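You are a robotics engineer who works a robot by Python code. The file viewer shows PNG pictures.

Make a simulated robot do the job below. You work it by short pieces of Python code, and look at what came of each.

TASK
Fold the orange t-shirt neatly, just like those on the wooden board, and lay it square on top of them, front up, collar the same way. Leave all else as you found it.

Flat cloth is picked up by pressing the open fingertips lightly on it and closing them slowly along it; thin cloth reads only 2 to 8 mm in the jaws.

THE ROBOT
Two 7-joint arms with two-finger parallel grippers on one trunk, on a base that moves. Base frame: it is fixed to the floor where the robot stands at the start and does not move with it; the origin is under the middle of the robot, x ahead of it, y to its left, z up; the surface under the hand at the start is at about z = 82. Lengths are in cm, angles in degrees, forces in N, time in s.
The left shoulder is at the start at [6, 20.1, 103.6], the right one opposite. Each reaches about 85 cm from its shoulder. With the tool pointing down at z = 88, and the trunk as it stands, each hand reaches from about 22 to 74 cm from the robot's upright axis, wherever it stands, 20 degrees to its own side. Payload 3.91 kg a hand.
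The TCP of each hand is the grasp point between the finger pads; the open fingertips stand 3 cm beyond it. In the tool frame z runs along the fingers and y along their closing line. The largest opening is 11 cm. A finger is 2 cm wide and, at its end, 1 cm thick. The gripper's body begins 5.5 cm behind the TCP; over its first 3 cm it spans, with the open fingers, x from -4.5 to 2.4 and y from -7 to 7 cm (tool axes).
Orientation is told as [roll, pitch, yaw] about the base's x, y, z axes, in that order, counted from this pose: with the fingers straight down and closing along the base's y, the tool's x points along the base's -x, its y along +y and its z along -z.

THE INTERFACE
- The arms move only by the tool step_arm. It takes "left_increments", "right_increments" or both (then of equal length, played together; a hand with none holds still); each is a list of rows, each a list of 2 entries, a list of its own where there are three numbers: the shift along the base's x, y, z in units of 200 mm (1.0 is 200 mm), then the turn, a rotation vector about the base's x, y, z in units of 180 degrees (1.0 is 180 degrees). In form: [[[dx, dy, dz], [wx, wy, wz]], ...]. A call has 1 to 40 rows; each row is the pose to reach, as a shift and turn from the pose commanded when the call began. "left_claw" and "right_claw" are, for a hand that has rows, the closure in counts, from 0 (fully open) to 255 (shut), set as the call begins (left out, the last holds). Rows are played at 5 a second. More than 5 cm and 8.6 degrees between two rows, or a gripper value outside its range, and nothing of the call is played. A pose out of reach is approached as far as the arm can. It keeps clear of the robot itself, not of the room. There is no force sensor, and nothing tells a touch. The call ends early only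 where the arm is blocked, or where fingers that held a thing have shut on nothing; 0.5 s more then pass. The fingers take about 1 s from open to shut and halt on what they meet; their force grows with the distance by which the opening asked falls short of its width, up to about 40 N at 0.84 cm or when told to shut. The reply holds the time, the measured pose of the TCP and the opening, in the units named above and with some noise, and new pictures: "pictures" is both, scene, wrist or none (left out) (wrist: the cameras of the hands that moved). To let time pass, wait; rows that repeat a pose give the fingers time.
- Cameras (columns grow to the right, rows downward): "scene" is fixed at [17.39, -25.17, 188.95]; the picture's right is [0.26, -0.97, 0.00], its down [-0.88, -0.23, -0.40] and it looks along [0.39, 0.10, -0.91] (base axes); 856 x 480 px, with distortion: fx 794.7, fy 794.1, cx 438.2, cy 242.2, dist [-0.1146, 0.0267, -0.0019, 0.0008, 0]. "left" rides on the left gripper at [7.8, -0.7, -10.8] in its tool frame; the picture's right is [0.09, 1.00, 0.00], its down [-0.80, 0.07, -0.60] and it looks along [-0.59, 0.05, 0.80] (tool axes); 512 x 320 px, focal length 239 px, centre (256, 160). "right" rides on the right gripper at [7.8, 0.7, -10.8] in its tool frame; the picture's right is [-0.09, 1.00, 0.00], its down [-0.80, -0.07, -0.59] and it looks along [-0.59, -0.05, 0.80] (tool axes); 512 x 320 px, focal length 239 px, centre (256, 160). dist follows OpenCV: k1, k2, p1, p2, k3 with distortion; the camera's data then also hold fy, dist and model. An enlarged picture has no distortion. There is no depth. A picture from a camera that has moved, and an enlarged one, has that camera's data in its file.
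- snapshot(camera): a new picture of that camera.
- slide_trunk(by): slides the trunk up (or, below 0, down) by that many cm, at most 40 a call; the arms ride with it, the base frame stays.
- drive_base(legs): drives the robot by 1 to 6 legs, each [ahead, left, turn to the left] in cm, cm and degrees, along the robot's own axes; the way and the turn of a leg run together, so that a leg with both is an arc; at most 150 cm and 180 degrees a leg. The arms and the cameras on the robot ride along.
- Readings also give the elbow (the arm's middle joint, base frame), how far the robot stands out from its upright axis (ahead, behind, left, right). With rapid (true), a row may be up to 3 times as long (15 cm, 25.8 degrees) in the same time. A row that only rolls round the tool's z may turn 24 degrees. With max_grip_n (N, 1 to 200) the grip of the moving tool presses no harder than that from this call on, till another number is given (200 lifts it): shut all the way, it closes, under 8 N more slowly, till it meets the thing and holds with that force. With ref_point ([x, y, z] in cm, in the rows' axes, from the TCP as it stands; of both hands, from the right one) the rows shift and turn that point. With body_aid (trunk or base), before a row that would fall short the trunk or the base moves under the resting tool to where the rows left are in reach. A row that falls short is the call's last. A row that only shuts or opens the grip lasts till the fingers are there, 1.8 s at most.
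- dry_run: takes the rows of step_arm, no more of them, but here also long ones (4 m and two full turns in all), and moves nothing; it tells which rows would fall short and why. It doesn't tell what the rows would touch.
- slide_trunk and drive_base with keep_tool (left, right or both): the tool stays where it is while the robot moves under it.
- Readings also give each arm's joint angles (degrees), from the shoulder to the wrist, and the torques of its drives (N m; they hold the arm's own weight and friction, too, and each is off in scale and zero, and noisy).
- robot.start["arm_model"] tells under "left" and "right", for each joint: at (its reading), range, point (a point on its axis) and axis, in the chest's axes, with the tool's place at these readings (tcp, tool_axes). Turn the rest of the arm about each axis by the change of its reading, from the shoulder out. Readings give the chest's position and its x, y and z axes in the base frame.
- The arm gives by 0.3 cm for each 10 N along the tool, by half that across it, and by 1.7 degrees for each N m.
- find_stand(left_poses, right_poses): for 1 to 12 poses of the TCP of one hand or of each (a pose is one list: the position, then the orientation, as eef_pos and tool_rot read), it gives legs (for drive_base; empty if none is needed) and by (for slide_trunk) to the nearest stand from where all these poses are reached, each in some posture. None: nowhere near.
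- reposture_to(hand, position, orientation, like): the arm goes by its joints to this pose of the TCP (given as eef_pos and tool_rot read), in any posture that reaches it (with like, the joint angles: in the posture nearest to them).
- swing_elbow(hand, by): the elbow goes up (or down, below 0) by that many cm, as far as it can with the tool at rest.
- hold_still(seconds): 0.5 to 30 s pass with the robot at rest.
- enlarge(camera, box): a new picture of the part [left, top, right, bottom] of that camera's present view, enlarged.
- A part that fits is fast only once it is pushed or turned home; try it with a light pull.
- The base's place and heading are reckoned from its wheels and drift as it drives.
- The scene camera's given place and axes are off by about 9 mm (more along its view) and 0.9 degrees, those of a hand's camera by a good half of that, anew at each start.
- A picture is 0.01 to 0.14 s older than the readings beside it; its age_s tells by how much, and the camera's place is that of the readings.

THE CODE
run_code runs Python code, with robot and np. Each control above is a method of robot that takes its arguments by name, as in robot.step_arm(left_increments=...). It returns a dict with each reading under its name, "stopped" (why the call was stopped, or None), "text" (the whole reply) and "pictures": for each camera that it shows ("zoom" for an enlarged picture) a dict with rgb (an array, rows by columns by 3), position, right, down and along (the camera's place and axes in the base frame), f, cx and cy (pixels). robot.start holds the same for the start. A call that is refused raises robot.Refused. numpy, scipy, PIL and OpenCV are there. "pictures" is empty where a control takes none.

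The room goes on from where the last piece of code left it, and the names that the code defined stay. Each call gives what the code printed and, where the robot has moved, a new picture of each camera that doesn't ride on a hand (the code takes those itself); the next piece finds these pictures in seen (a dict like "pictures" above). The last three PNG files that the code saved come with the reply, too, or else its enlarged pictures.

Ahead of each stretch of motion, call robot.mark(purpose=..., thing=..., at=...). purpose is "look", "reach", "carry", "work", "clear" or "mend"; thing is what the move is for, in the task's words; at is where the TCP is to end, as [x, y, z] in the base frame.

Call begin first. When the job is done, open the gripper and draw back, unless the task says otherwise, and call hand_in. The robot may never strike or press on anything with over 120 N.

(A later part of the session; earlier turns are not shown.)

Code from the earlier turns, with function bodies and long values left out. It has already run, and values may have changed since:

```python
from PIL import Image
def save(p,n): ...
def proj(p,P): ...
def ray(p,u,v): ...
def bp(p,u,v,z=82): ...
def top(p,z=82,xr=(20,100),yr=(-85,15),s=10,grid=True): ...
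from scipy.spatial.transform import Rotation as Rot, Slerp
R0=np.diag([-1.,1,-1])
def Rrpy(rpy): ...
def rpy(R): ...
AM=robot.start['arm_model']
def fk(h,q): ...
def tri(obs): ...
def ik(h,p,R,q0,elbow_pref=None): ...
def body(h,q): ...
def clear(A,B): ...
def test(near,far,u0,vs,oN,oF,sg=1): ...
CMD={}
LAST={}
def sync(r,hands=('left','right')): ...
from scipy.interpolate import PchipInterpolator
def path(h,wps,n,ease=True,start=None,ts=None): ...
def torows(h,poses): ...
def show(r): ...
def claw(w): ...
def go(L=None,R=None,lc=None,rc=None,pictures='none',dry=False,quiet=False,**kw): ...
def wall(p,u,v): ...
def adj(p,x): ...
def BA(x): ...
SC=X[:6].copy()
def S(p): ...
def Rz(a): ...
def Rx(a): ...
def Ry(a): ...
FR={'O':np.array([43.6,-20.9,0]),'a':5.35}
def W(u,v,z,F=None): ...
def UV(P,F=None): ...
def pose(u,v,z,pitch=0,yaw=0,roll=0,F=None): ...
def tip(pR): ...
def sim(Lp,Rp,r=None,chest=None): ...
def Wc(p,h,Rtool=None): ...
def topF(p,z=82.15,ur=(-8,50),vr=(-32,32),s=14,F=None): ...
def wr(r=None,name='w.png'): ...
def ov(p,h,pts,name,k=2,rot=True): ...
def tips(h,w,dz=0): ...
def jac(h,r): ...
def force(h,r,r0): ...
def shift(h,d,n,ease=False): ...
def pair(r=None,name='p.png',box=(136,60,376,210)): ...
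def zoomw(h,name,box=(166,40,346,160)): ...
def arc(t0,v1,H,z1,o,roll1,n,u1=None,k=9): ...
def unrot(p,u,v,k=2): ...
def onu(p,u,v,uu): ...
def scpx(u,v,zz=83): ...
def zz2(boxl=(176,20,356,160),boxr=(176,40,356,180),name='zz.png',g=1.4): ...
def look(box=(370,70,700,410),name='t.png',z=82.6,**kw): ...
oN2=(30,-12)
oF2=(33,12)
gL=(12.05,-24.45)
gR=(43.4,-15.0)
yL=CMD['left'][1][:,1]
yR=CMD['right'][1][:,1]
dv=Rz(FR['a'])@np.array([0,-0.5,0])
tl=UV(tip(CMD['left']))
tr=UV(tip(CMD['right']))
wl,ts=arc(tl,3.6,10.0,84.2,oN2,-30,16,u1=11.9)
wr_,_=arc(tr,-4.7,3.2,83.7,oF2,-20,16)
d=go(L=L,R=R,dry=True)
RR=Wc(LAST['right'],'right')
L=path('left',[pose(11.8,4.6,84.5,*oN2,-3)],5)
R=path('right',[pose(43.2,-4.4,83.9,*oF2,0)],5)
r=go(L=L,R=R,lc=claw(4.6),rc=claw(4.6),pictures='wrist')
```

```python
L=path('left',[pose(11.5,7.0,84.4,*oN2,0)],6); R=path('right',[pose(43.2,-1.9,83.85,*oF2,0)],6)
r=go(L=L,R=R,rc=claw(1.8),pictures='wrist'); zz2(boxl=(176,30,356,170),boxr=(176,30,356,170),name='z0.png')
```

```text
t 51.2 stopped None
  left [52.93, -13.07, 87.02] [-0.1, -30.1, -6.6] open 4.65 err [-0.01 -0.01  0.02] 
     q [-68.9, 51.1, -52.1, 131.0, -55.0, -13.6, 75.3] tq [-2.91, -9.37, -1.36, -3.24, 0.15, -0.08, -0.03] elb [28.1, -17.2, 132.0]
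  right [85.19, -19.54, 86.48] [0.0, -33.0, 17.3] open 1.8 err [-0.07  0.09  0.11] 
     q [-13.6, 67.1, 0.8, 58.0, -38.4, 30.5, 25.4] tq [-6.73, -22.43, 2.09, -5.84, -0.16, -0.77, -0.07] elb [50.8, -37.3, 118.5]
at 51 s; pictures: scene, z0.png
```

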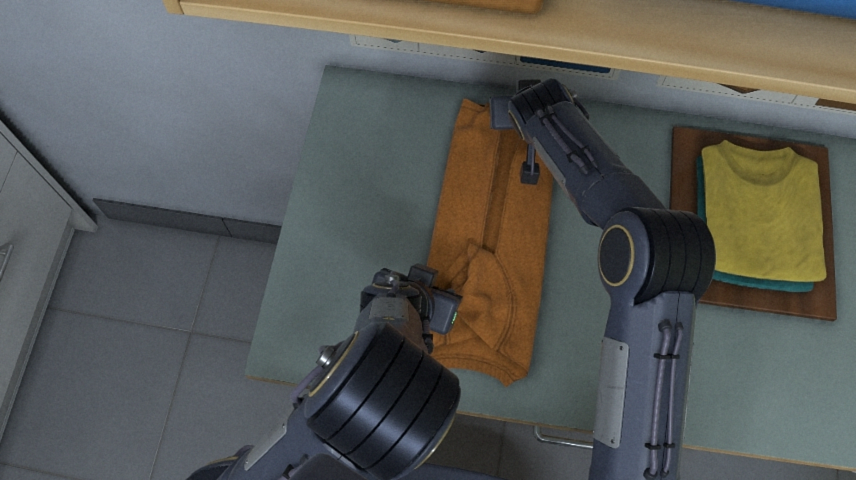

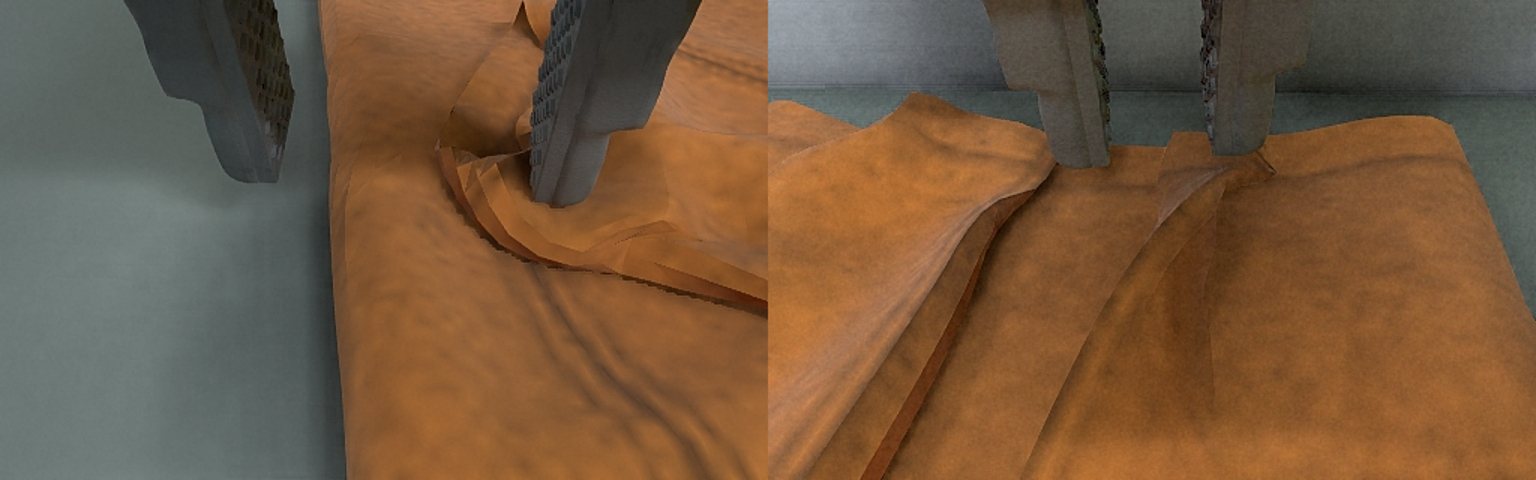

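```python
r=robot.snapshot(camera='scene'); print(r.get('time'), {h:np.round(UV(tip(CMD[h])),2).tolist() for h in CMD})
oL=(33,-15,-12); oR=(33,15,12)
L=path('left',[pose(11.8,7.4,86.5,30,-12,0),pose(20,12,91,31,-14,-5),pose(36,11,90,*oL),pose(42.5,8.0,87,*oL)],16)
R=path('right',[pose(43.2,-0.9,84.0,*oF2,0),pose(43.0,-0.6,86,*oF2,2),pose(42.6,-4,87.5,33,14,8),pose(42.5,-8.0,87,*oR)],12); R=R+[R[-1]]*4
d=go(L=L,R=R,dry=True); print(sim(L[::2]+L[-1:],R[::2]+R[-1:]))
assert 'every row' in d['text']
robot.mark(purpose='reach',thing='orange t-shirt, both hem corners',at=R[-1][0].tolist())
r=go(L=L,R=R,lc=claw(3.6),pictures='wrist'); pair(r); look()
```

```text
None {'left': [11.5, 7.0, 84.4], 'right': [43.2, -1.9, 83.85]}
DRY every row is in reach
([15.9, 14.9, 15.3, 15.5, 13.5, 11.6, 9.7, 7.6, 7.0], {'left': [-32.0, 72.0, -56.0, 64.0, -104.0, -42.0, 131.0], 'right': [5.0, 60.0, 18.0, 65.0, -32.0, 27.0, 7.0]})
t 55.0 stopped None
  left [83.5, -8.6, 89.34] [-14.3, -35.3, -1.4] open 3.53 err [-0.05 -0.04 -0.03] 
     q [4.1, 60.5, 21.2, 65.4, -40.4, 28.1, 15.7] tq [-6.99, -19.8, 4.01, -5.04, 0.03, -0.8, -0.04] elb [45.7, 8.0, 118.5]
  right [85.12, -26.29, 89.42] [14.3, -35.3, 12.4] open 1.8 err [-0.09  0.07  0.05] 
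     q [4.3, 58.7, 17.0, 66.1, -30.8, 26.8, 7.2] tq [-6.78, -22.3, 3.61, -5.41, 0.0, -0.72, -0.04] elb [50.3, -47.8, 119.4]
at 55 s; pictures: scene, p.png, t.png
```

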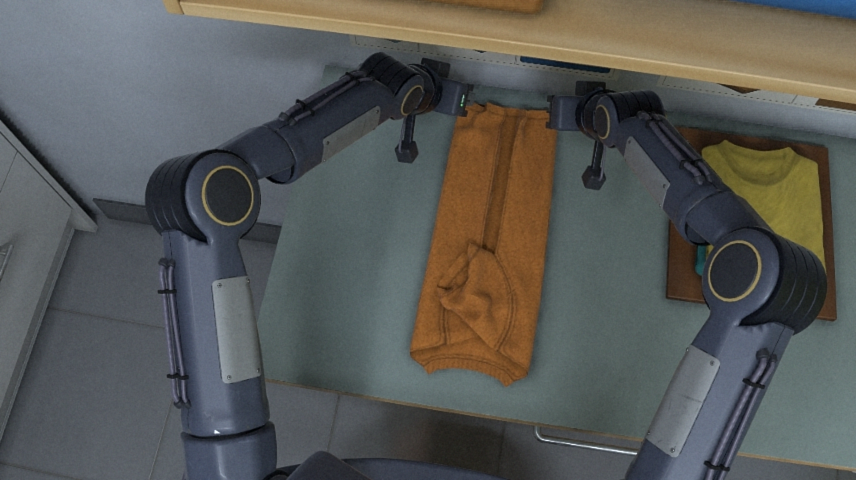

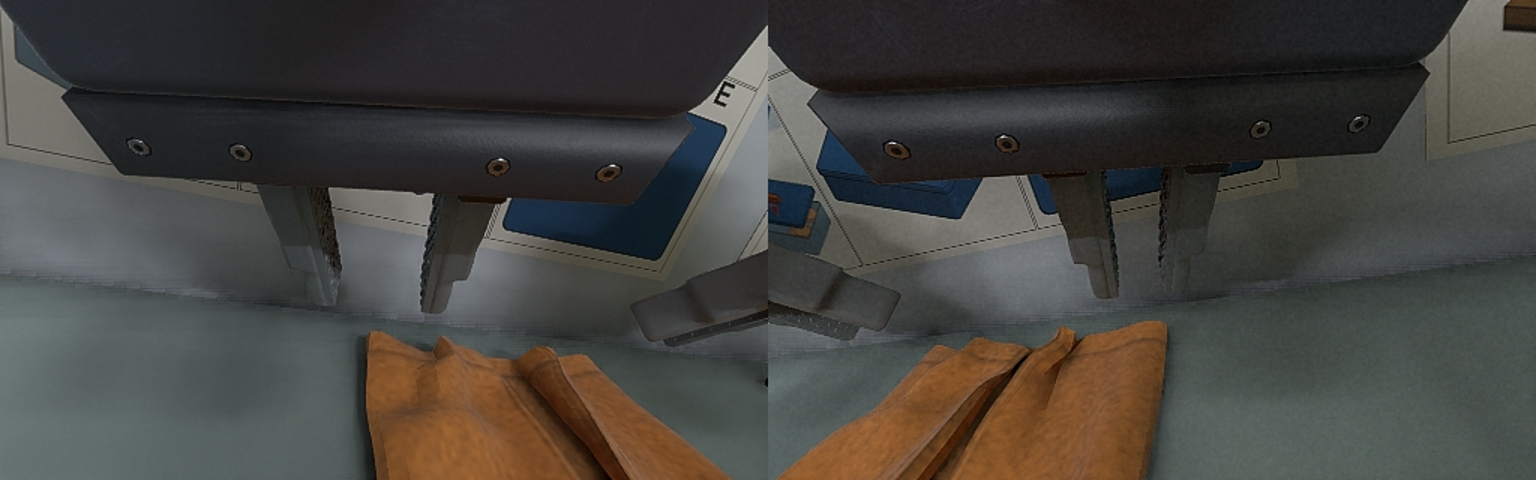

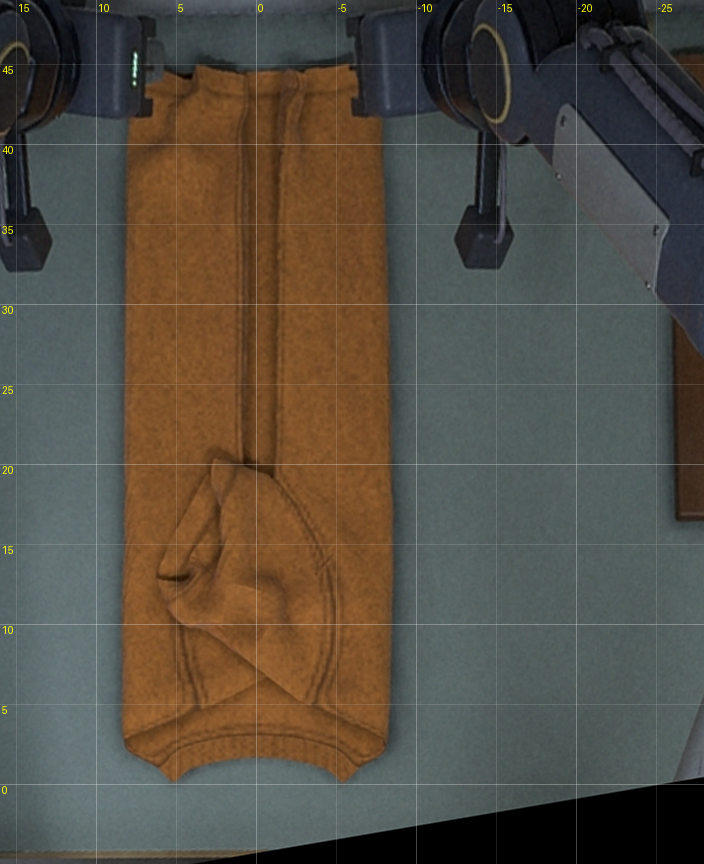

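```python
LL=Wc(LAST['left'],'left'); RR=Wc(LAST['right'],'right')
def pp(u,v): 
    if u>=768: u-=768
    return 511.17-u/1.5, 319.17-v/1.5
for n,(l,r_) in dict(cL=((372,331),(936,345)),cR=((586,356),(1165,322)),bump=((443,336),(980,338)),curl=((547,346),(1066,327))).items():
    P,e=tri([(LL,*pp(*l)),(RR,*pp(*r_))]); print(n,np.round(UV(P),2),e)
for uv in [(367,360),(367,410),(376,475)]: print('L',np.round(UV(bp(LL,*pp(*uv),82.4)),1))
for uv in [(1165,360),(1157,410),(1146,475)]: print('R',np.round(UV(bp(RR,*pp(*uv),82.4)),1))
zz2(boxl=(156,0,316,120),boxr=(196,0,356,120),name='z0.png')
```

```text
cL [44.41  7.03 83.64] [[-0.2, 1.4], [0.0, -1.2]]
cR [45.05 -7.71 83.06] [[0.0, 0.3], [-0.0, -0.4]]
bump [44.04  3.22 84.02] [[-0.1, 0.9], [-0.0, -0.8]]
curl [43.48 -2.88 84.45] [[0.0, 0.2], [-0.0, -0.3]]
L [43.5  7.2 82.4]
L [40.2  7.6 82.4]
L [37.3  7.7 82.4]
R [42.8 -7.9 82.4]
R [39.7 -8.  82.4]
R [36.9 -8.1 82.4]
at 55 s; pictures: z0.png
```

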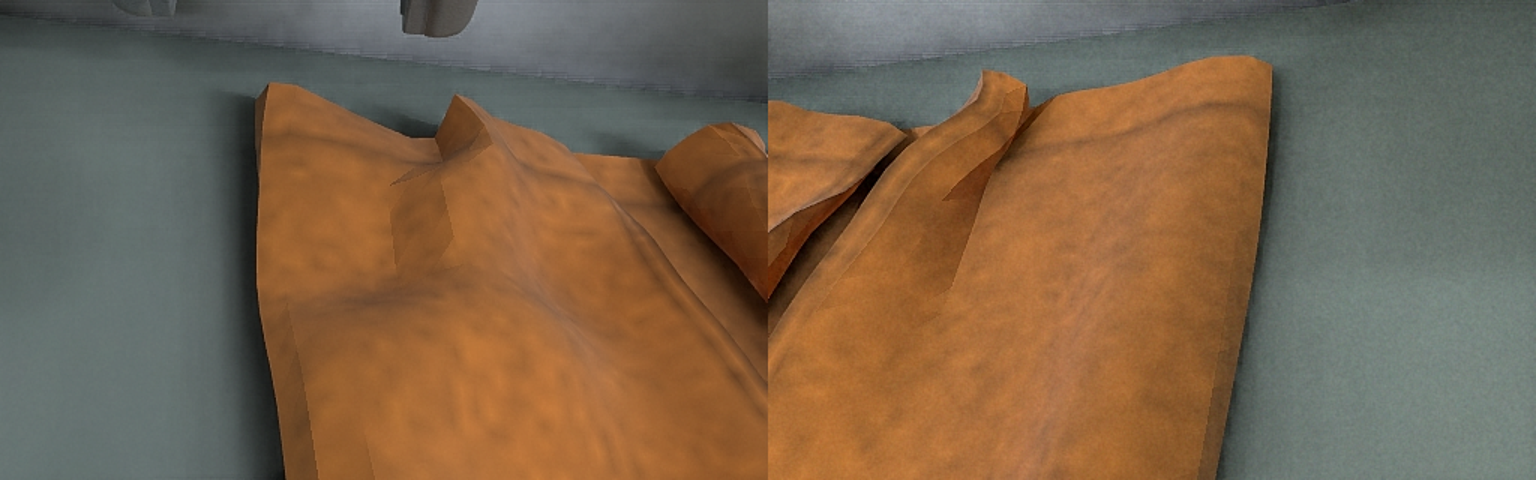

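```python
oL=(33,-19,-9); oR=(33,19,9)
gl=pose(43.4,5.8,82.6,*oL); gr=pose(43.8,-6.35,82.6,*oR)
cl=(gl[0]-gl[1][:,1]*.6,gl[1]); cr=(gr[0]+gr[1][:,1]*.6,gr[1])
def halfpath(sl,sr,n=28):
    out=[]
    for h,st,sg in(('left',sl,1),('right',sr,-1)):
        t0=UV(tip(st)); wp=[]; ss=np.linspace(0,1,11)
        for s in ss[1:]:
            th=np.pi*s; f=0.4*(0.5-0.5*np.cos(th))+0.6*s
            u=t0[0]+((3.0 if sg>0 else 3.0)-t0[0])*f; z=t0[2]+(84.8-t0[2])*s+13*np.sin(th)
            v=t0[1]+(sg*6.4-t0[1])*min(1,s*2.5)
            wp.append(pose(u,v,z,33+(20-33)*s,-sg*(19+6*s),-sg*(9+7*s)))
        out.append(path(h,wp,n,start=st,ts=ss))
    return out
HL,HR=halfpath(cl,cr)
d=go(L=[gl,cl]+HL,R=[gr,cr]+HR,dry=True); print(sim([gl,cl]+HL[3::4],[gr,cr]+HR[3::4]))
```

```text
DRY every row is in reach
([2.9, 1.8, 2.4, 3.4, 4.6, 5.1, 5.5, 5.8, 5.9], {'left': [-29.0, 27.0, -14.0, 143.0, -34.0, -10.0, 26.0], 'right': [-14.0, 24.0, -5.0, 144.0, -27.0, -7.0, 12.0]})
at 55 s; pictures: scene
```

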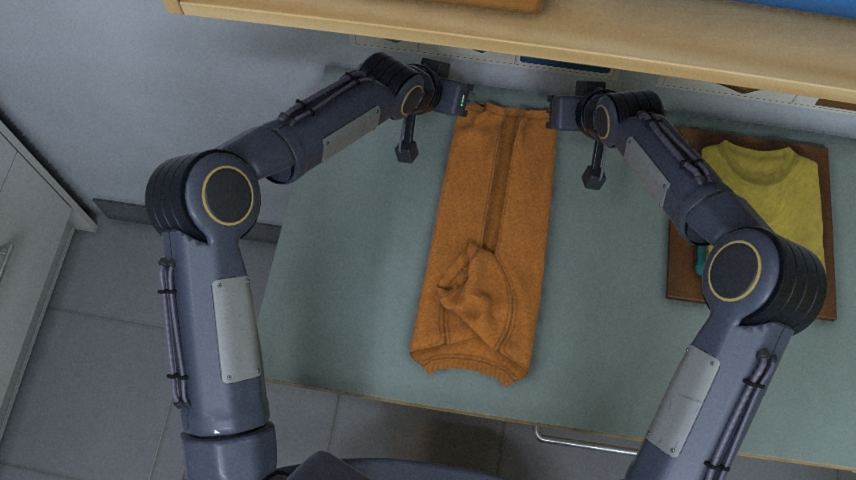

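```python
robot.mark(purpose='reach',thing='orange t-shirt, both hem corners',at=gr[0].tolist())
r=go(L=path('left',[pose(43.3,5.9,84.6,*oL),gl],7),R=path('right',[pose(43.7,-6.45,84.6,*oR),gr],7),rc=claw(3.6))
zz2(boxl=(176,30,356,160),boxr=(176,30,356,160),name='z0.png')
```

```text
t 56.8 stopped None
  left [84.61, -10.71, 85.31] [-10.4, -36.0, -7.5] open 3.53 err [-0.07 -0.02  0.31] 
     q [2.0, 67.2, 19.5, 60.7, -42.5, 26.4, 12.8] tq [-6.25, -15.69, 2.56, -3.42, 0.05, -0.09, 0.0] elb [47.6, 6.0, 115.6]
  right [86.28, -24.45, 85.35] [10.2, -35.7, 18.6] open 3.6 err [-0.1   0.13  0.35] 
     q [3.0, 65.8, 16.2, 60.2, -32.7, 26.2, 3.4] tq [-6.33, -19.31, 2.54, -4.09, -0.05, -0.15, 0.05] elb [52.2, -45.8, 116.1]
at 57 s; pictures: scene, z0.png
```

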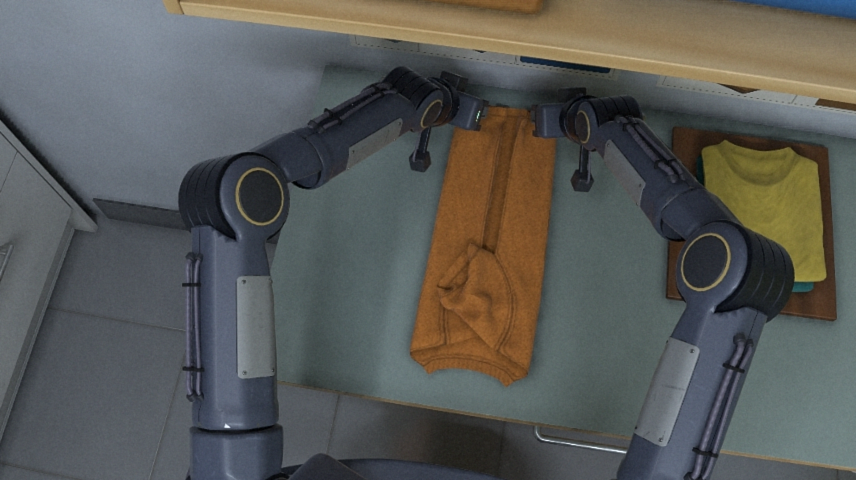

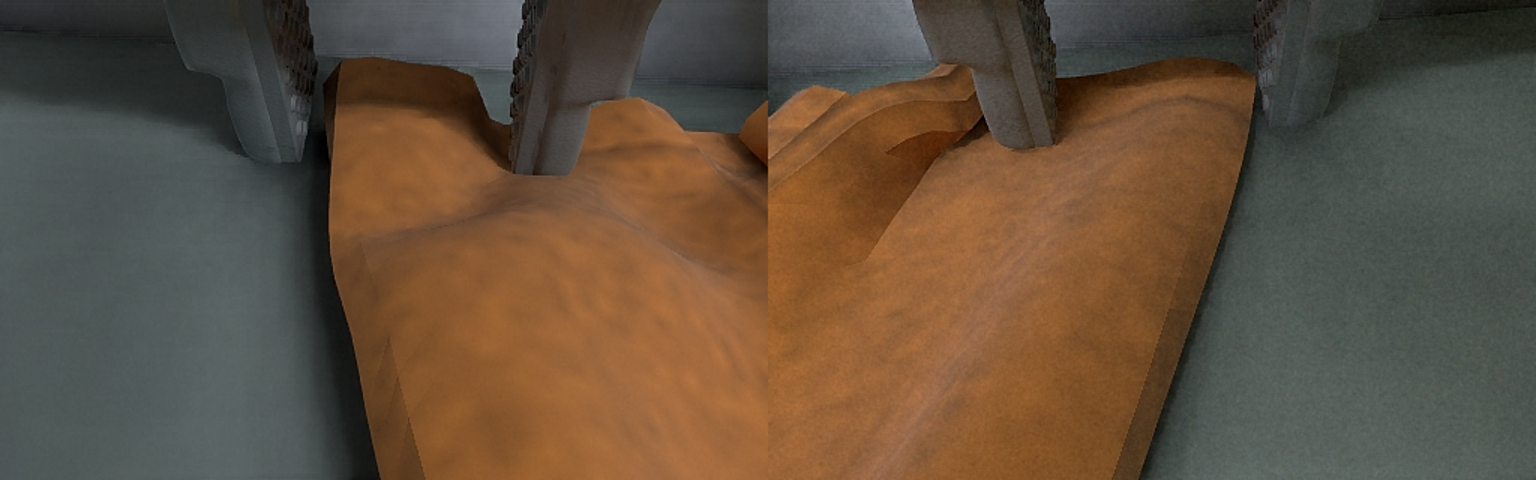

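```python
r=go(L=path('left',[cl],5,ease=False),R=path('right',[cr],5,ease=False),lc=255,rc=255,max_grip_n=7)
zz2(boxl=(176,30,356,160),boxr=(176,30,356,160),name='z0.png')
```

```text
t 59.2 stopped None
  left [84.55, -11.36, 85.27] [-11.0, -35.7, -7.6] open 0.34 err [ 0.01 -0.1   0.18] 
     q [1.6, 67.4, 19.9, 60.6, -42.1, 26.7, 12.6] tq [-6.23, -17.78, 3.28, -3.53, 0.11, -0.1, -0.14] elb [47.7, 5.8, 115.5]
  right [85.99, -23.9, 85.27] [10.6, -35.7, 18.4] open 1.33 err [-0.15  0.14  0.18] 
     q [2.4, 65.6, 15.8, 61.1, -32.7, 25.5, 4.2] tq [-6.03, -21.75, 2.89, -3.96, -0.03, -0.44, -0.02] elb [52.1, -45.6, 116.2]
at 59 s; pictures: scene, z0.png
```

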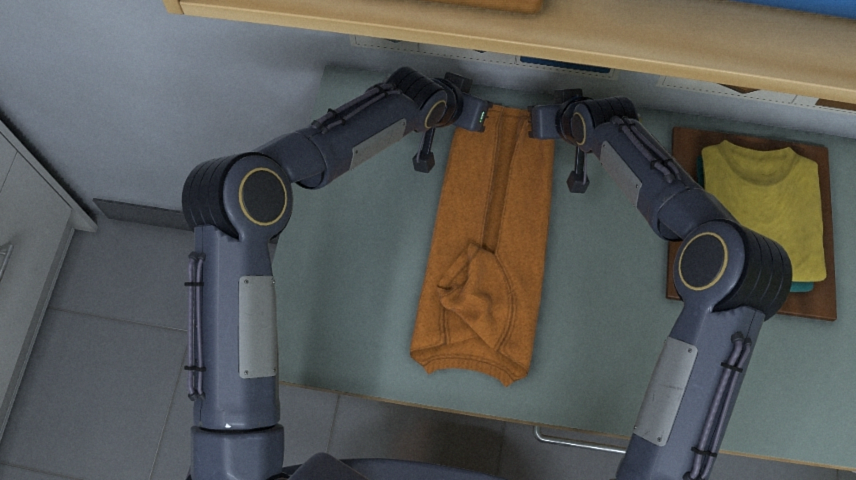

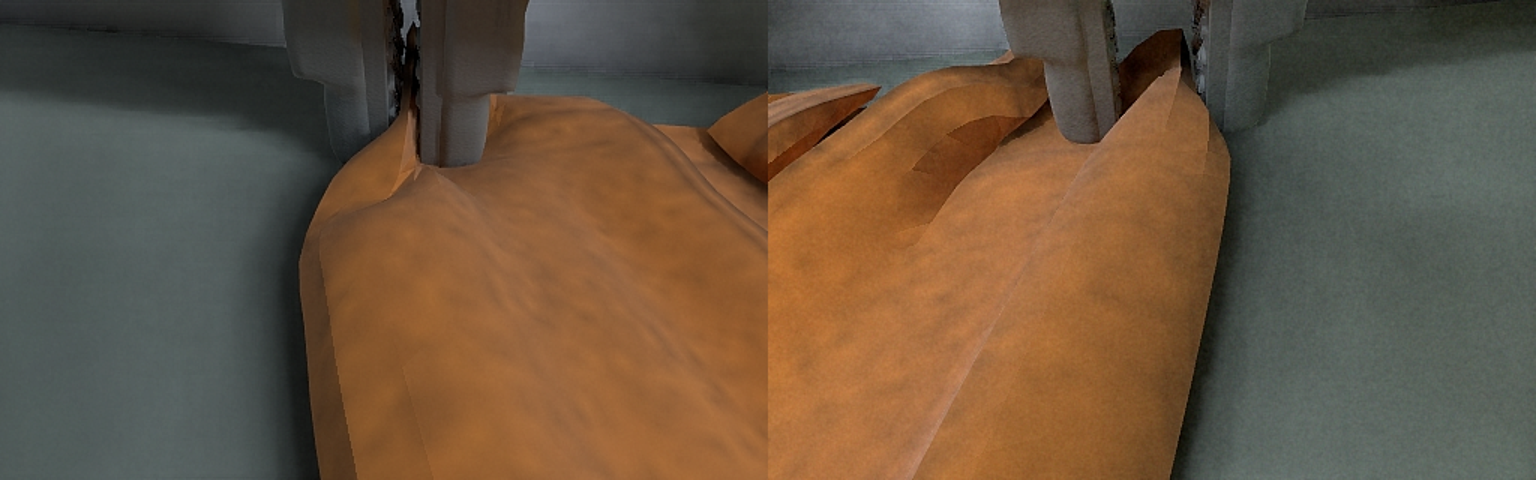

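```python
HL,HR=halfpath(CMD['left'],CMD['right'],n=28)
robot.mark(purpose='work',thing='orange t-shirt: fold the hem up to the collar',at=HR[-1][0].tolist())
r=go(L=[CMD['left']]*3+HL[:9],R=[CMD['right']]*3+HR[:9],lc=255,rc=255,max_grip_n=20,pictures='wrist'); pair(r); look()
print(UV(tip(CMD['left'])),UV(tip(CMD['right'])))
```

```text
t 62.8 stopped None
  left [75.42, -11.26, 95.53] [-12.1, -32.7, -9.0] open 0.31 err [-0.04 -0.02  0.07] 
     q [1.8, 45.7, 22.0, 82.6, -38.0, 30.8, 16.4] tq [-4.35, -16.64, 3.48, -5.35, -0.12, -0.57, -0.13] elb [40.4, 8.7, 125.5]
  right [77.01, -25.31, 95.6] [12.0, -32.9, 19.7] open 0.43 err [-0.09  0.07  0.14] 
     q [2.7, 44.0, 19.0, 82.9, -31.3, 29.8, 9.0] tq [-5.29, -19.13, 3.08, -5.59, -0.13, -0.56, -0.02] elb [45.2, -49.6, 126.0]
[34.00943376  6.02075043 92.99442193] [34.31786919 -6.20006101 92.99442216]
at 63 s; pictures: scene, p.png, t.png
```

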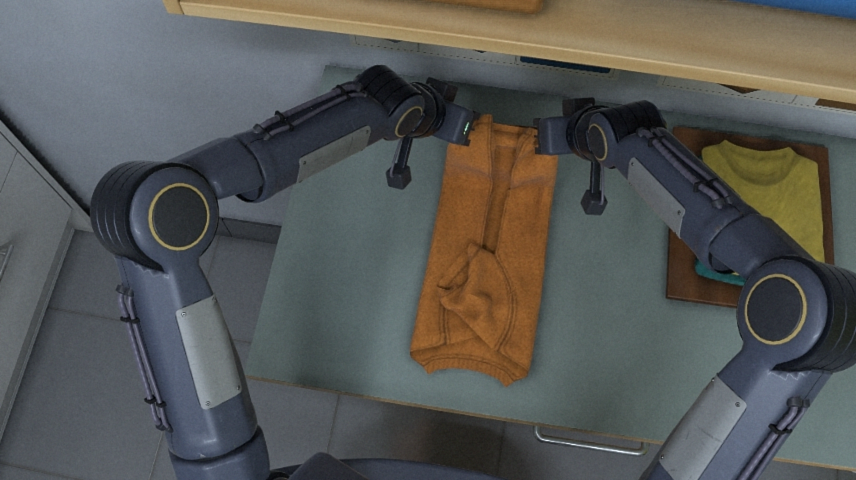

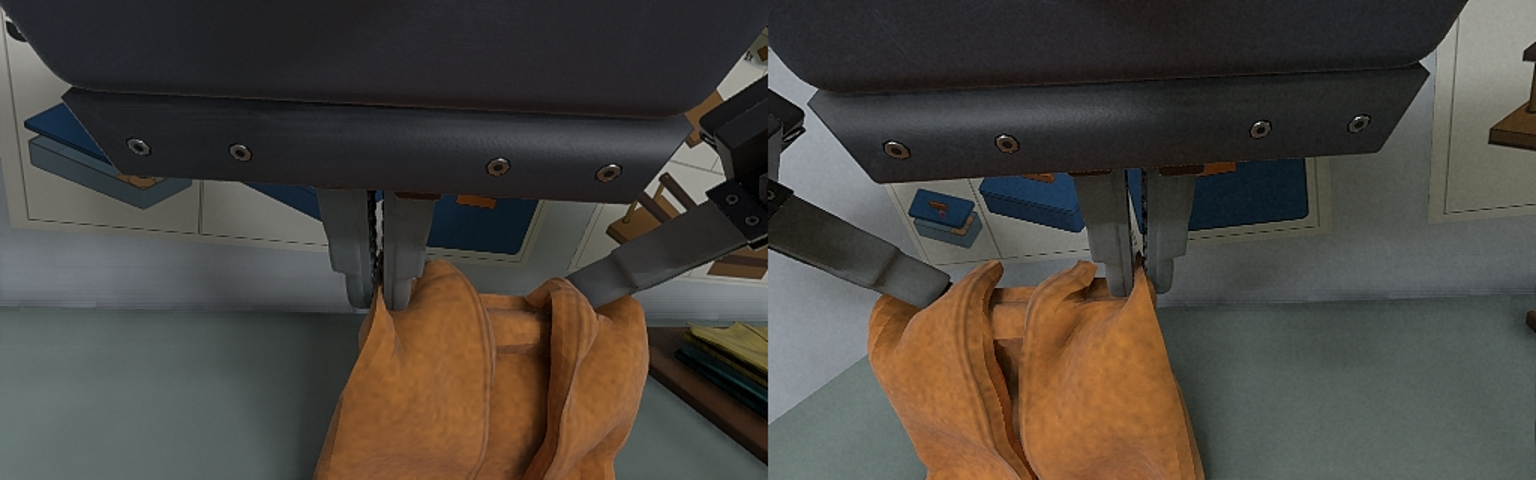

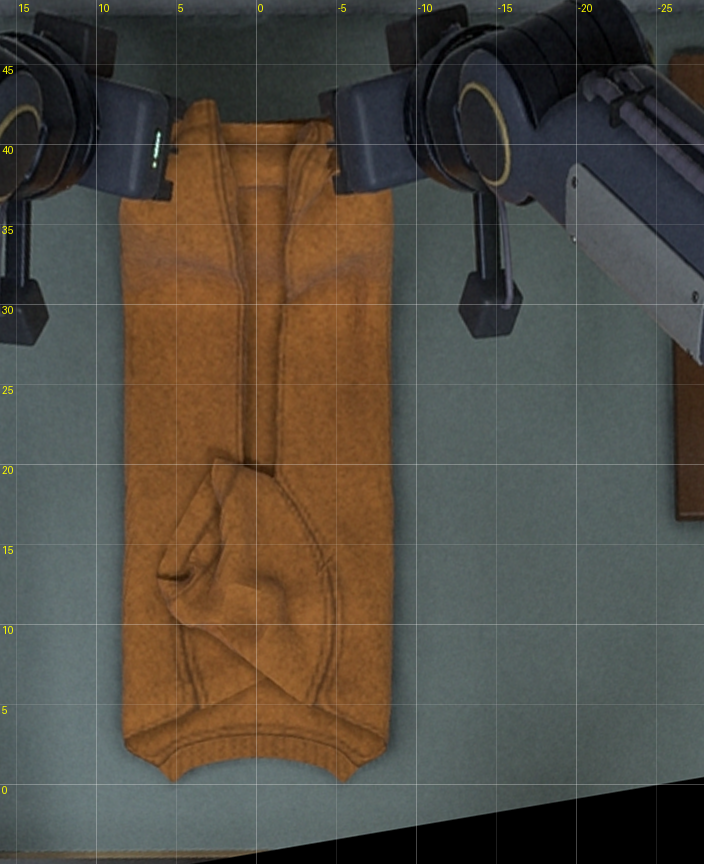

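```python
r=go(L=HL[9:],R=HR[9:],pictures='wrist'); pair(r); look(ur=(-8,32),vr=(-20,20),s=20,z=83.5)
zz2(boxl=(136,10,376,170),boxr=(136,10,376,170),name='z0.png',g=1.2)
```

```text
t 67.2 stopped None
  left [44.9, -13.58, 87.5] [-16.2, -26.2, -13.0] open 0.31 err [-0.09 -0.06  0.11] 
     q [-35.1, 28.0, -21.0, 142.9, -45.4, -12.0, 38.6] tq [-2.37, -6.59, -0.11, -2.27, 0.06, -0.06, -0.06] elb [29.9, 0.5, 134.7]
  right [46.25, -28.67, 87.61] [16.3, -26.5, 23.6] open 0.43 err [-0.15 -0.02  0.22] 
     q [-18.1, 23.8, -8.7, 144.1, -34.2, -8.4, 19.9] tq [-2.61, -8.25, 0.99, -1.42, -0.06, 0.28, -0.03] elb [34.4, -47.9, 134.1]
at 67 s; pictures: scene, p.png, t.png, z0.png
```

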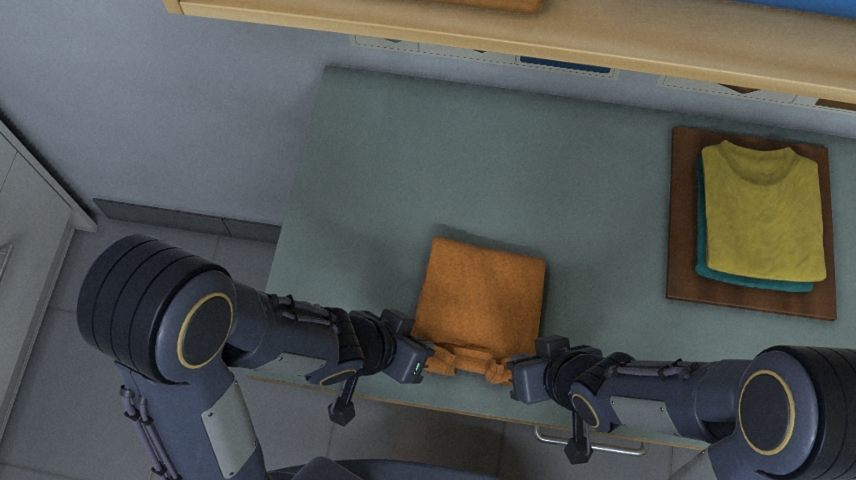

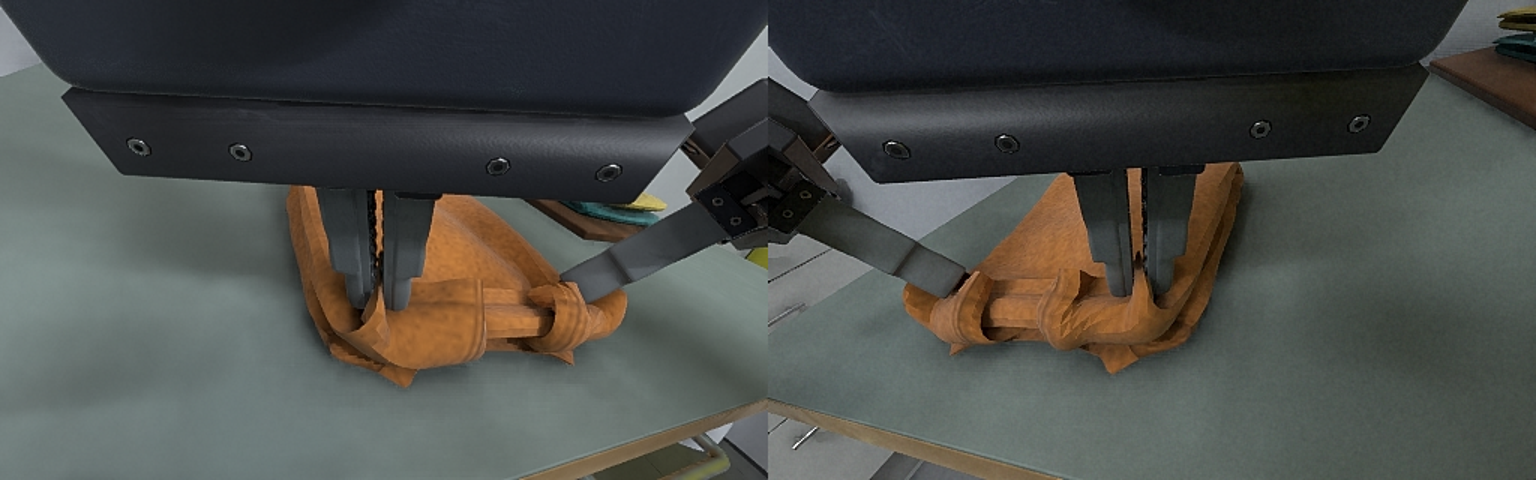

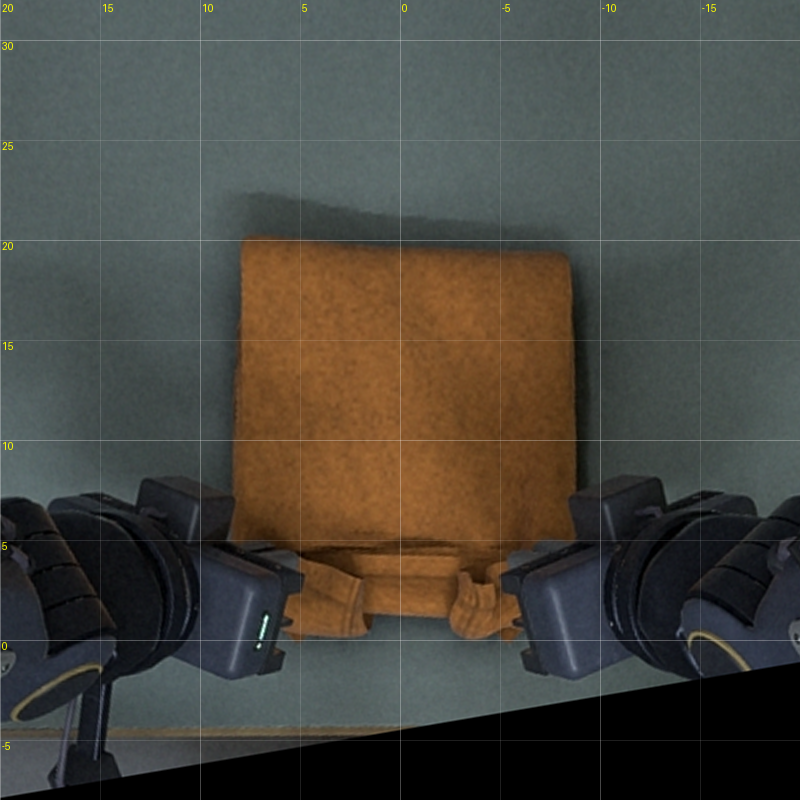

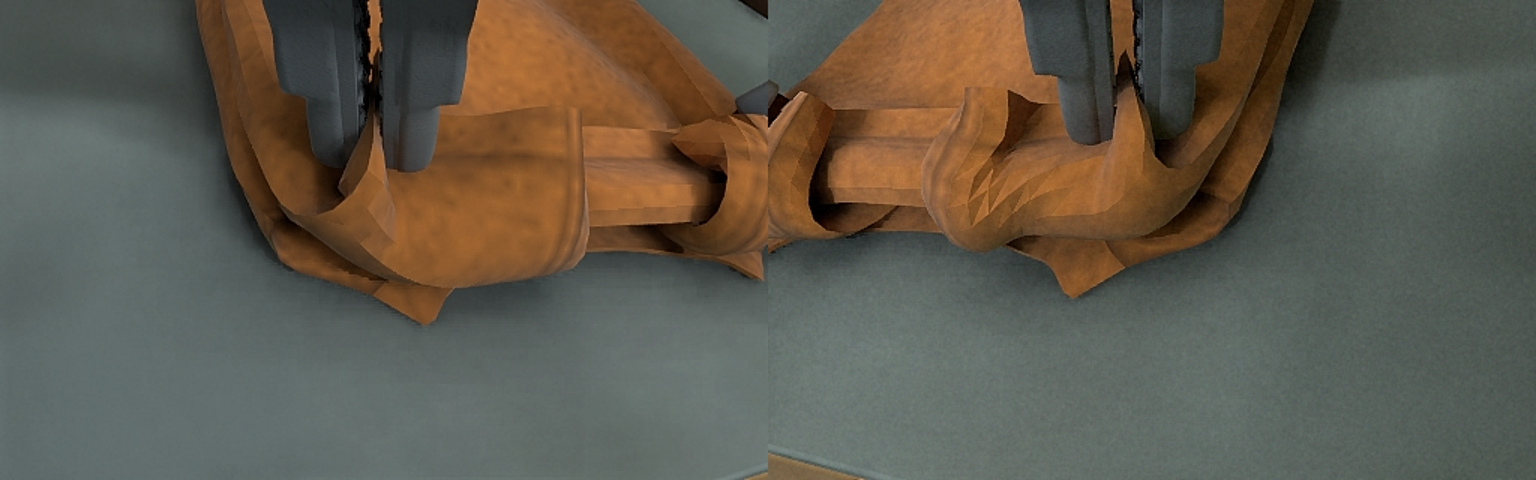

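```python
def pose2(u,v,z,spin,roll=0,pitch=0,F=None):
    F=F or FR; R=Rz(F['a'])@Rx(roll)@Ry(-pitch)@Rz(spin)@R0
    return W(u,v,z,F)-3*R[:,2],R
def dense(keys,n,sg,F=None,ease=True):
    K=np.array(keys,float); t=K[:,0]; s=np.arange(1,n+1)/n
    if ease: s=0.5*s+0.5*(0.5-0.5*np.cos(np.pi*s))
    V=PchipInterpolator(t/t[-1],K[:,1:])(s)
    return [pose2(u,sg*v,z,-sg*sp,-sg*ro,pi,F) for u,v,z,sp,ro,pi in V]
def dec(h,F=None):
    F=F or FR; M=Rz(F['a']).T@CMD[h][1]@R0; e=Rot.from_matrix(M).as_euler('XYZ',degrees=True); return np.round(UV(tip(CMD[h]),F),2),np.round(e,1)
print(dec('left'),dec('right'))
def steps(h,P):
    Q=[CMD[h]]+P
    return round(max(np.linalg.norm(a[0]-b[0]) for a,b in zip(Q,Q[1:])),2), round(max(np.degrees(Rot.from_matrix(a[1]@b[1].T).magnitude()) for a,b in zip(Q,Q[1:])),1)
k1=[(0,3,6.4,84.8,26.4,24.7,18),(1,7,6.2,93.5,45,33,16),(2,14,6.0,100.3,70,42,12),(3,21,6.0,102.3,92,46,8),(4,25,6.0,100.3,108,45,5)]
k2=[(0,25,6.0,100.3,108,45,5),(1,19,6.1,98.3,130,42,2),(2,11,6.2,94,155,36,0),(3,5,6.3,88.3,170,31,0),(3.7,2.3,6.3,84.6,172,30,0)]
L1,R1=dense(k1,18,1),dense(k1,18,-1); L2,R2=dense(k2,18,1),dense(k2,18,-1)
print(steps('left',L1+L2),steps('right',R1+R2))
d=go(L=L1+L2,R=R1+R2,dry=True)
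def sim2(Lp,Rp,r=None):
    r=r or LAST['r']; C=np.array(r['chest axes']).T; c=np.array(r['chest position'])
    q={h:np.array(r[h+'_joint angles']) for h in AM}
    for i,(pl,pr) in enumerate(zip(Lp,Rp)):
        B=[];o=[]
        for h,(p,R) in (('left',pl),('right',pr)):
            q[h],e,pts=ik(h,C.T@(p-c),C.T@R,q[h]); b=body(h,q[h]); B.append(b)
            w=b[:,:3]@C.T+c; uv=np.array([UV(x) for x in w]); m=uv[:,0]+b[:,3]>13
            o.append((round(e,1),np.round(q[h]).astype(int).tolist(),'top under shelf',round(float((w[m,2]+b[m,3]).max()),1) if m.any() else None))
        if i%3==2 or i==len(Lp)-1: print(i,round(float(clear(*B)),1),o)
sim2(L1+L2,R1+R2)
```

```text
(array([ 3. ,  6.4, 84.8]), array([-24.7, -18.1, -26.4])) (array([ 3. , -6.4, 84.8]), array([ 24.7, -18.1,  26.4]))
(np.float64(2.89), np.float64(7.3)) (np.float64(2.89), np.float64(7.3))
DRY every row is in reach
2 7.4 [(np.float64(0.0), [8, 20, 25, 138, -47, 7, 28], 'top under shelf', None), (np.float64(0.0), [19, 18, 31, 139, -32, 8, 8], 'top under shelf', None)]
5 9.5 [(np.float64(0.0), [41, 24, 63, 129, -32, 23, -4], 'top under shelf', None), (np.float64(0.0), [47, 21, 63, 129, -20, 24, -19], 'top under shelf', None)]
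8 9.6 [(np.float64(0.0), [47, 38, 75, 112, -31, 40, -29], 'top under shelf', 121.6), (np.float64(0.0), [51, 34, 73, 112, -22, 40, -39], 'top under shelf', 121.6)]
11 9.8 [(np.float64(0.0), [42, 50, 77, 95, -35, 53, -50], 'top under shelf', 122.6), (np.float64(0.0), [44, 46, 73, 95, -27, 53, -57], 'top under shelf', 123.0)]
14 9.9 [(np.float64(0.0), [37, 56, 76, 85, -38, 60, -64], 'top under shelf', 122.2), (np.float64(0.0), [39, 52, 73, 85, -31, 60, -70], 'top under shelf', 122.2)]
17 9.8 [(np.float64(0.0), [35, 60, 76, 81, -41, 63, -72], 'top under shelf', 121.1), (np.float64(0.0), [37, 56, 72, 81, -34, 63, -78], 'top under shelf', 121.0)]
20 9.9 [(np.float64(0.0), [37, 60, 78, 86, -42, 63, -78], 'top under shelf', 120.7), (np.float64(0.0), [39, 56, 74, 86, -36, 63, -84], 'top under shelf', 120.7)]
23 9.9 [(np.float64(0.0), [41, 60, 81, 95, -46, 63, -88], 'top under shelf', 119.8), (np.float64(0.0), [44, 55, 78, 95, -39, 62, -94], 'top under shelf', 119.8)]
26 9.8 [(np.float64(0.0), [46, 60, 83, 108, -52, 61, -99], 'top under shelf', 117.7), (np.float64(0.0), [49, 55, 81, 108, -46, 59, -106], 'top under shelf', 117.9)]
29 9.4 [(np.float64(0.0), [48, 60, 81, 120, -61, 57, -104], 'top under shelf', 104.2), (np.float64(0.0), [52, 55, 80, 120, -55, 55, -111], 'top under shelf', 104.2)]
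32 8.6 [(np.float64(0.0), [49, 61, 76, 127, -68, 53, -102], 'top under shelf', 101.2), (np.float64(0.0), [53, 56, 75, 128, -62, 50, -110], 'top under shelf', 101.2)]
35 8.4 [(np.float64(0.0), [49, 62, 73, 131, -74, 50, -100], 'top under shelf', None), (np.float64(0.0), [53, 56, 71, 131, -68, 46, -108], 'top under shelf', None)]
at 67 s; pictures: scene
```

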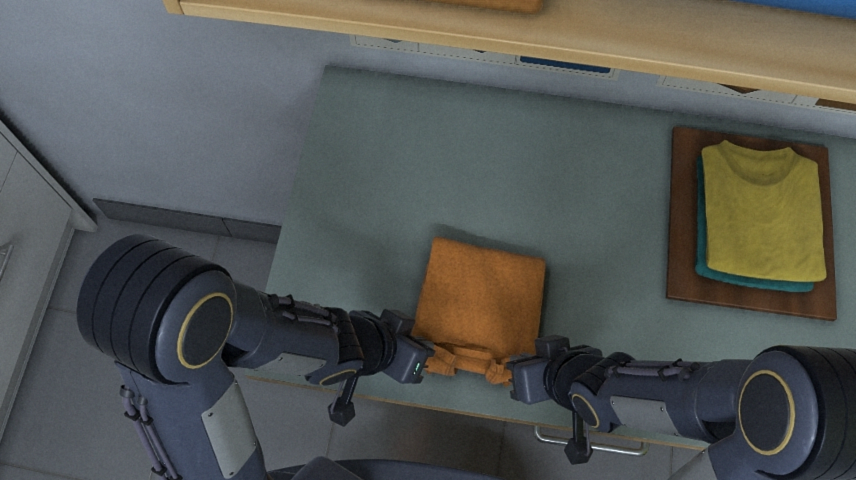

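```python
robot.mark(purpose='mend',thing='orange t-shirt: turn the hem over and lay the half fold anew',at=R2[-1][0].tolist())
r=go(L=L1,R=R1,pictures='wrist'); pair(r); p=look(ur=(-8,40),vr=(-20,20),s=18,z=83)
```

```text
t 71.5 stopped None
  left [67.42, -10.83, 102.48] [21.6, -40.8, -108.8] open 0.28 err [-0.09  0.06  0.07] 
     q [36.2, 63.4, 81.9, 82.0, -46.8, 65.9, -67.9] tq [-5.69, -16.58, 6.63, -1.99, 0.51, -0.58, -0.1] elb [39.4, 21.8, 111.6]
  right [68.92, -27.02, 102.52] [-21.2, -40.8, 119.3] open 0.4 err [-0.1   0.03  0.11] 
     q [37.9, 59.0, 77.3, 81.5, -39.5, 65.0, -73.7] tq [-6.04, -18.43, 5.56, -2.24, 0.29, -0.57, -0.11] elb [45.8, -62.9, 113.8]
at 72 s; pictures: scene, p.png, t.png
```

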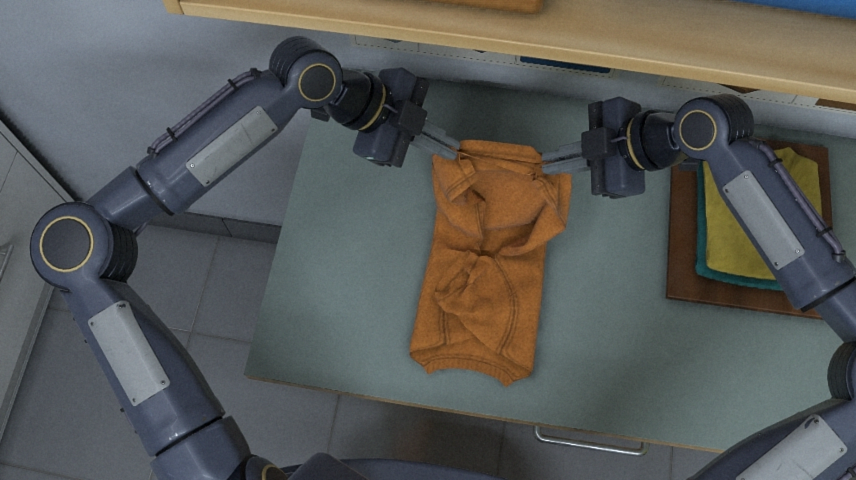

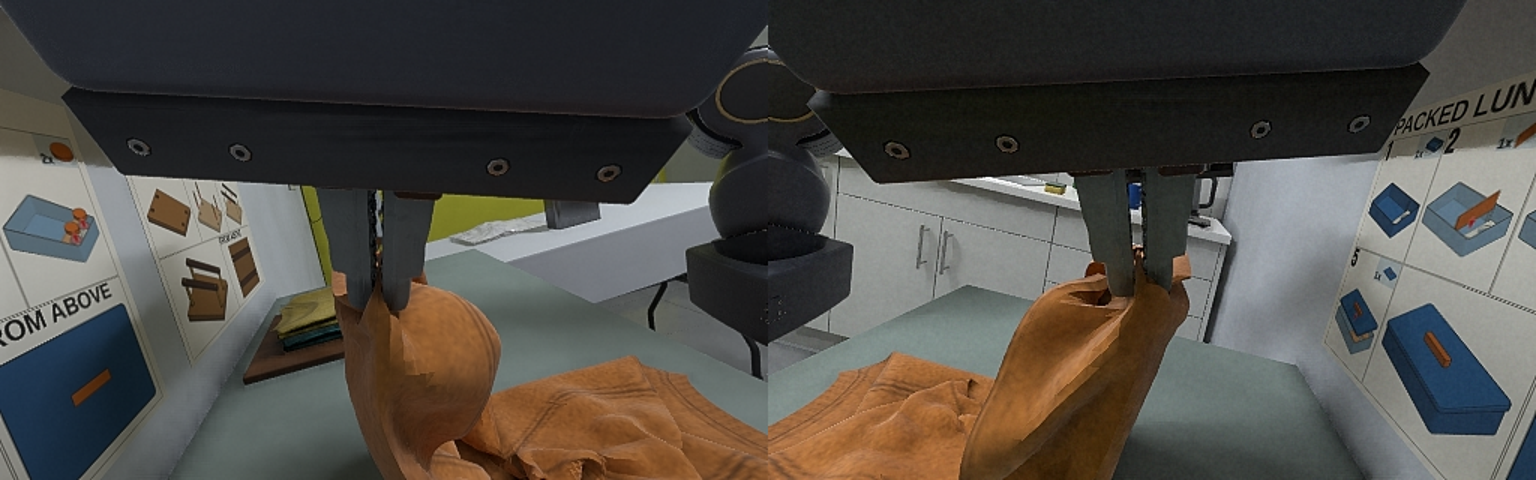

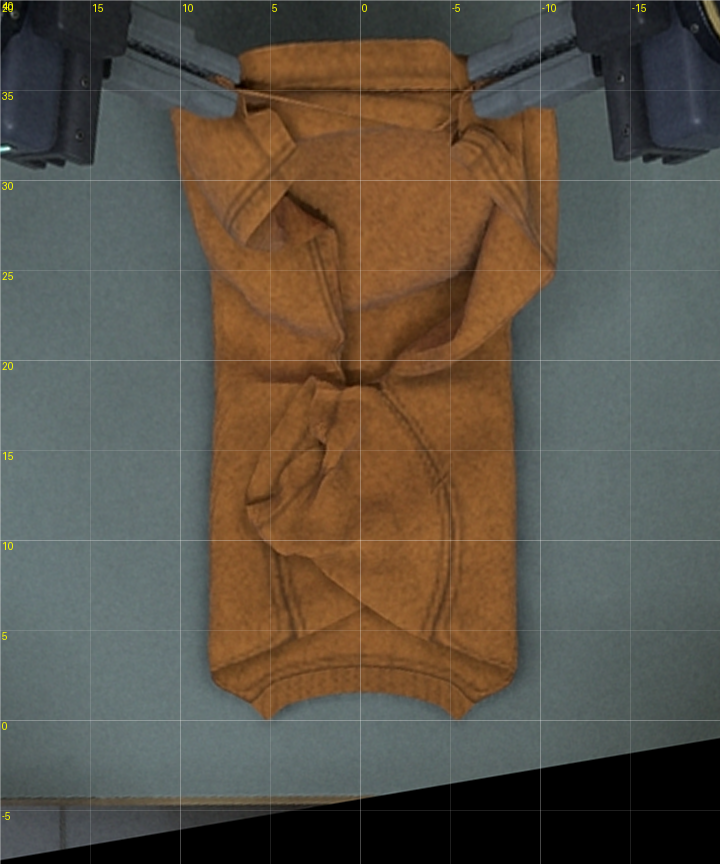

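```python
z=robot.enlarge(camera='scene',box=[400,120,600,280])['pictures']['zoom']; save(z,'z.png')
for h in('left','right'):
    p=robot.enlarge(camera=h,box=[116,0,396,175])['pictures']['zoom']; LAST['z'+h]=p
    Image.fromarray(np.clip(p['rgb']*1.25,0,255).astype('uint8')).rotate(180).resize((1024,640),Image.BICUBIC).save(h+'.png')
```

```text
at 72 s; pictures: z.png, left.png, right.png
```

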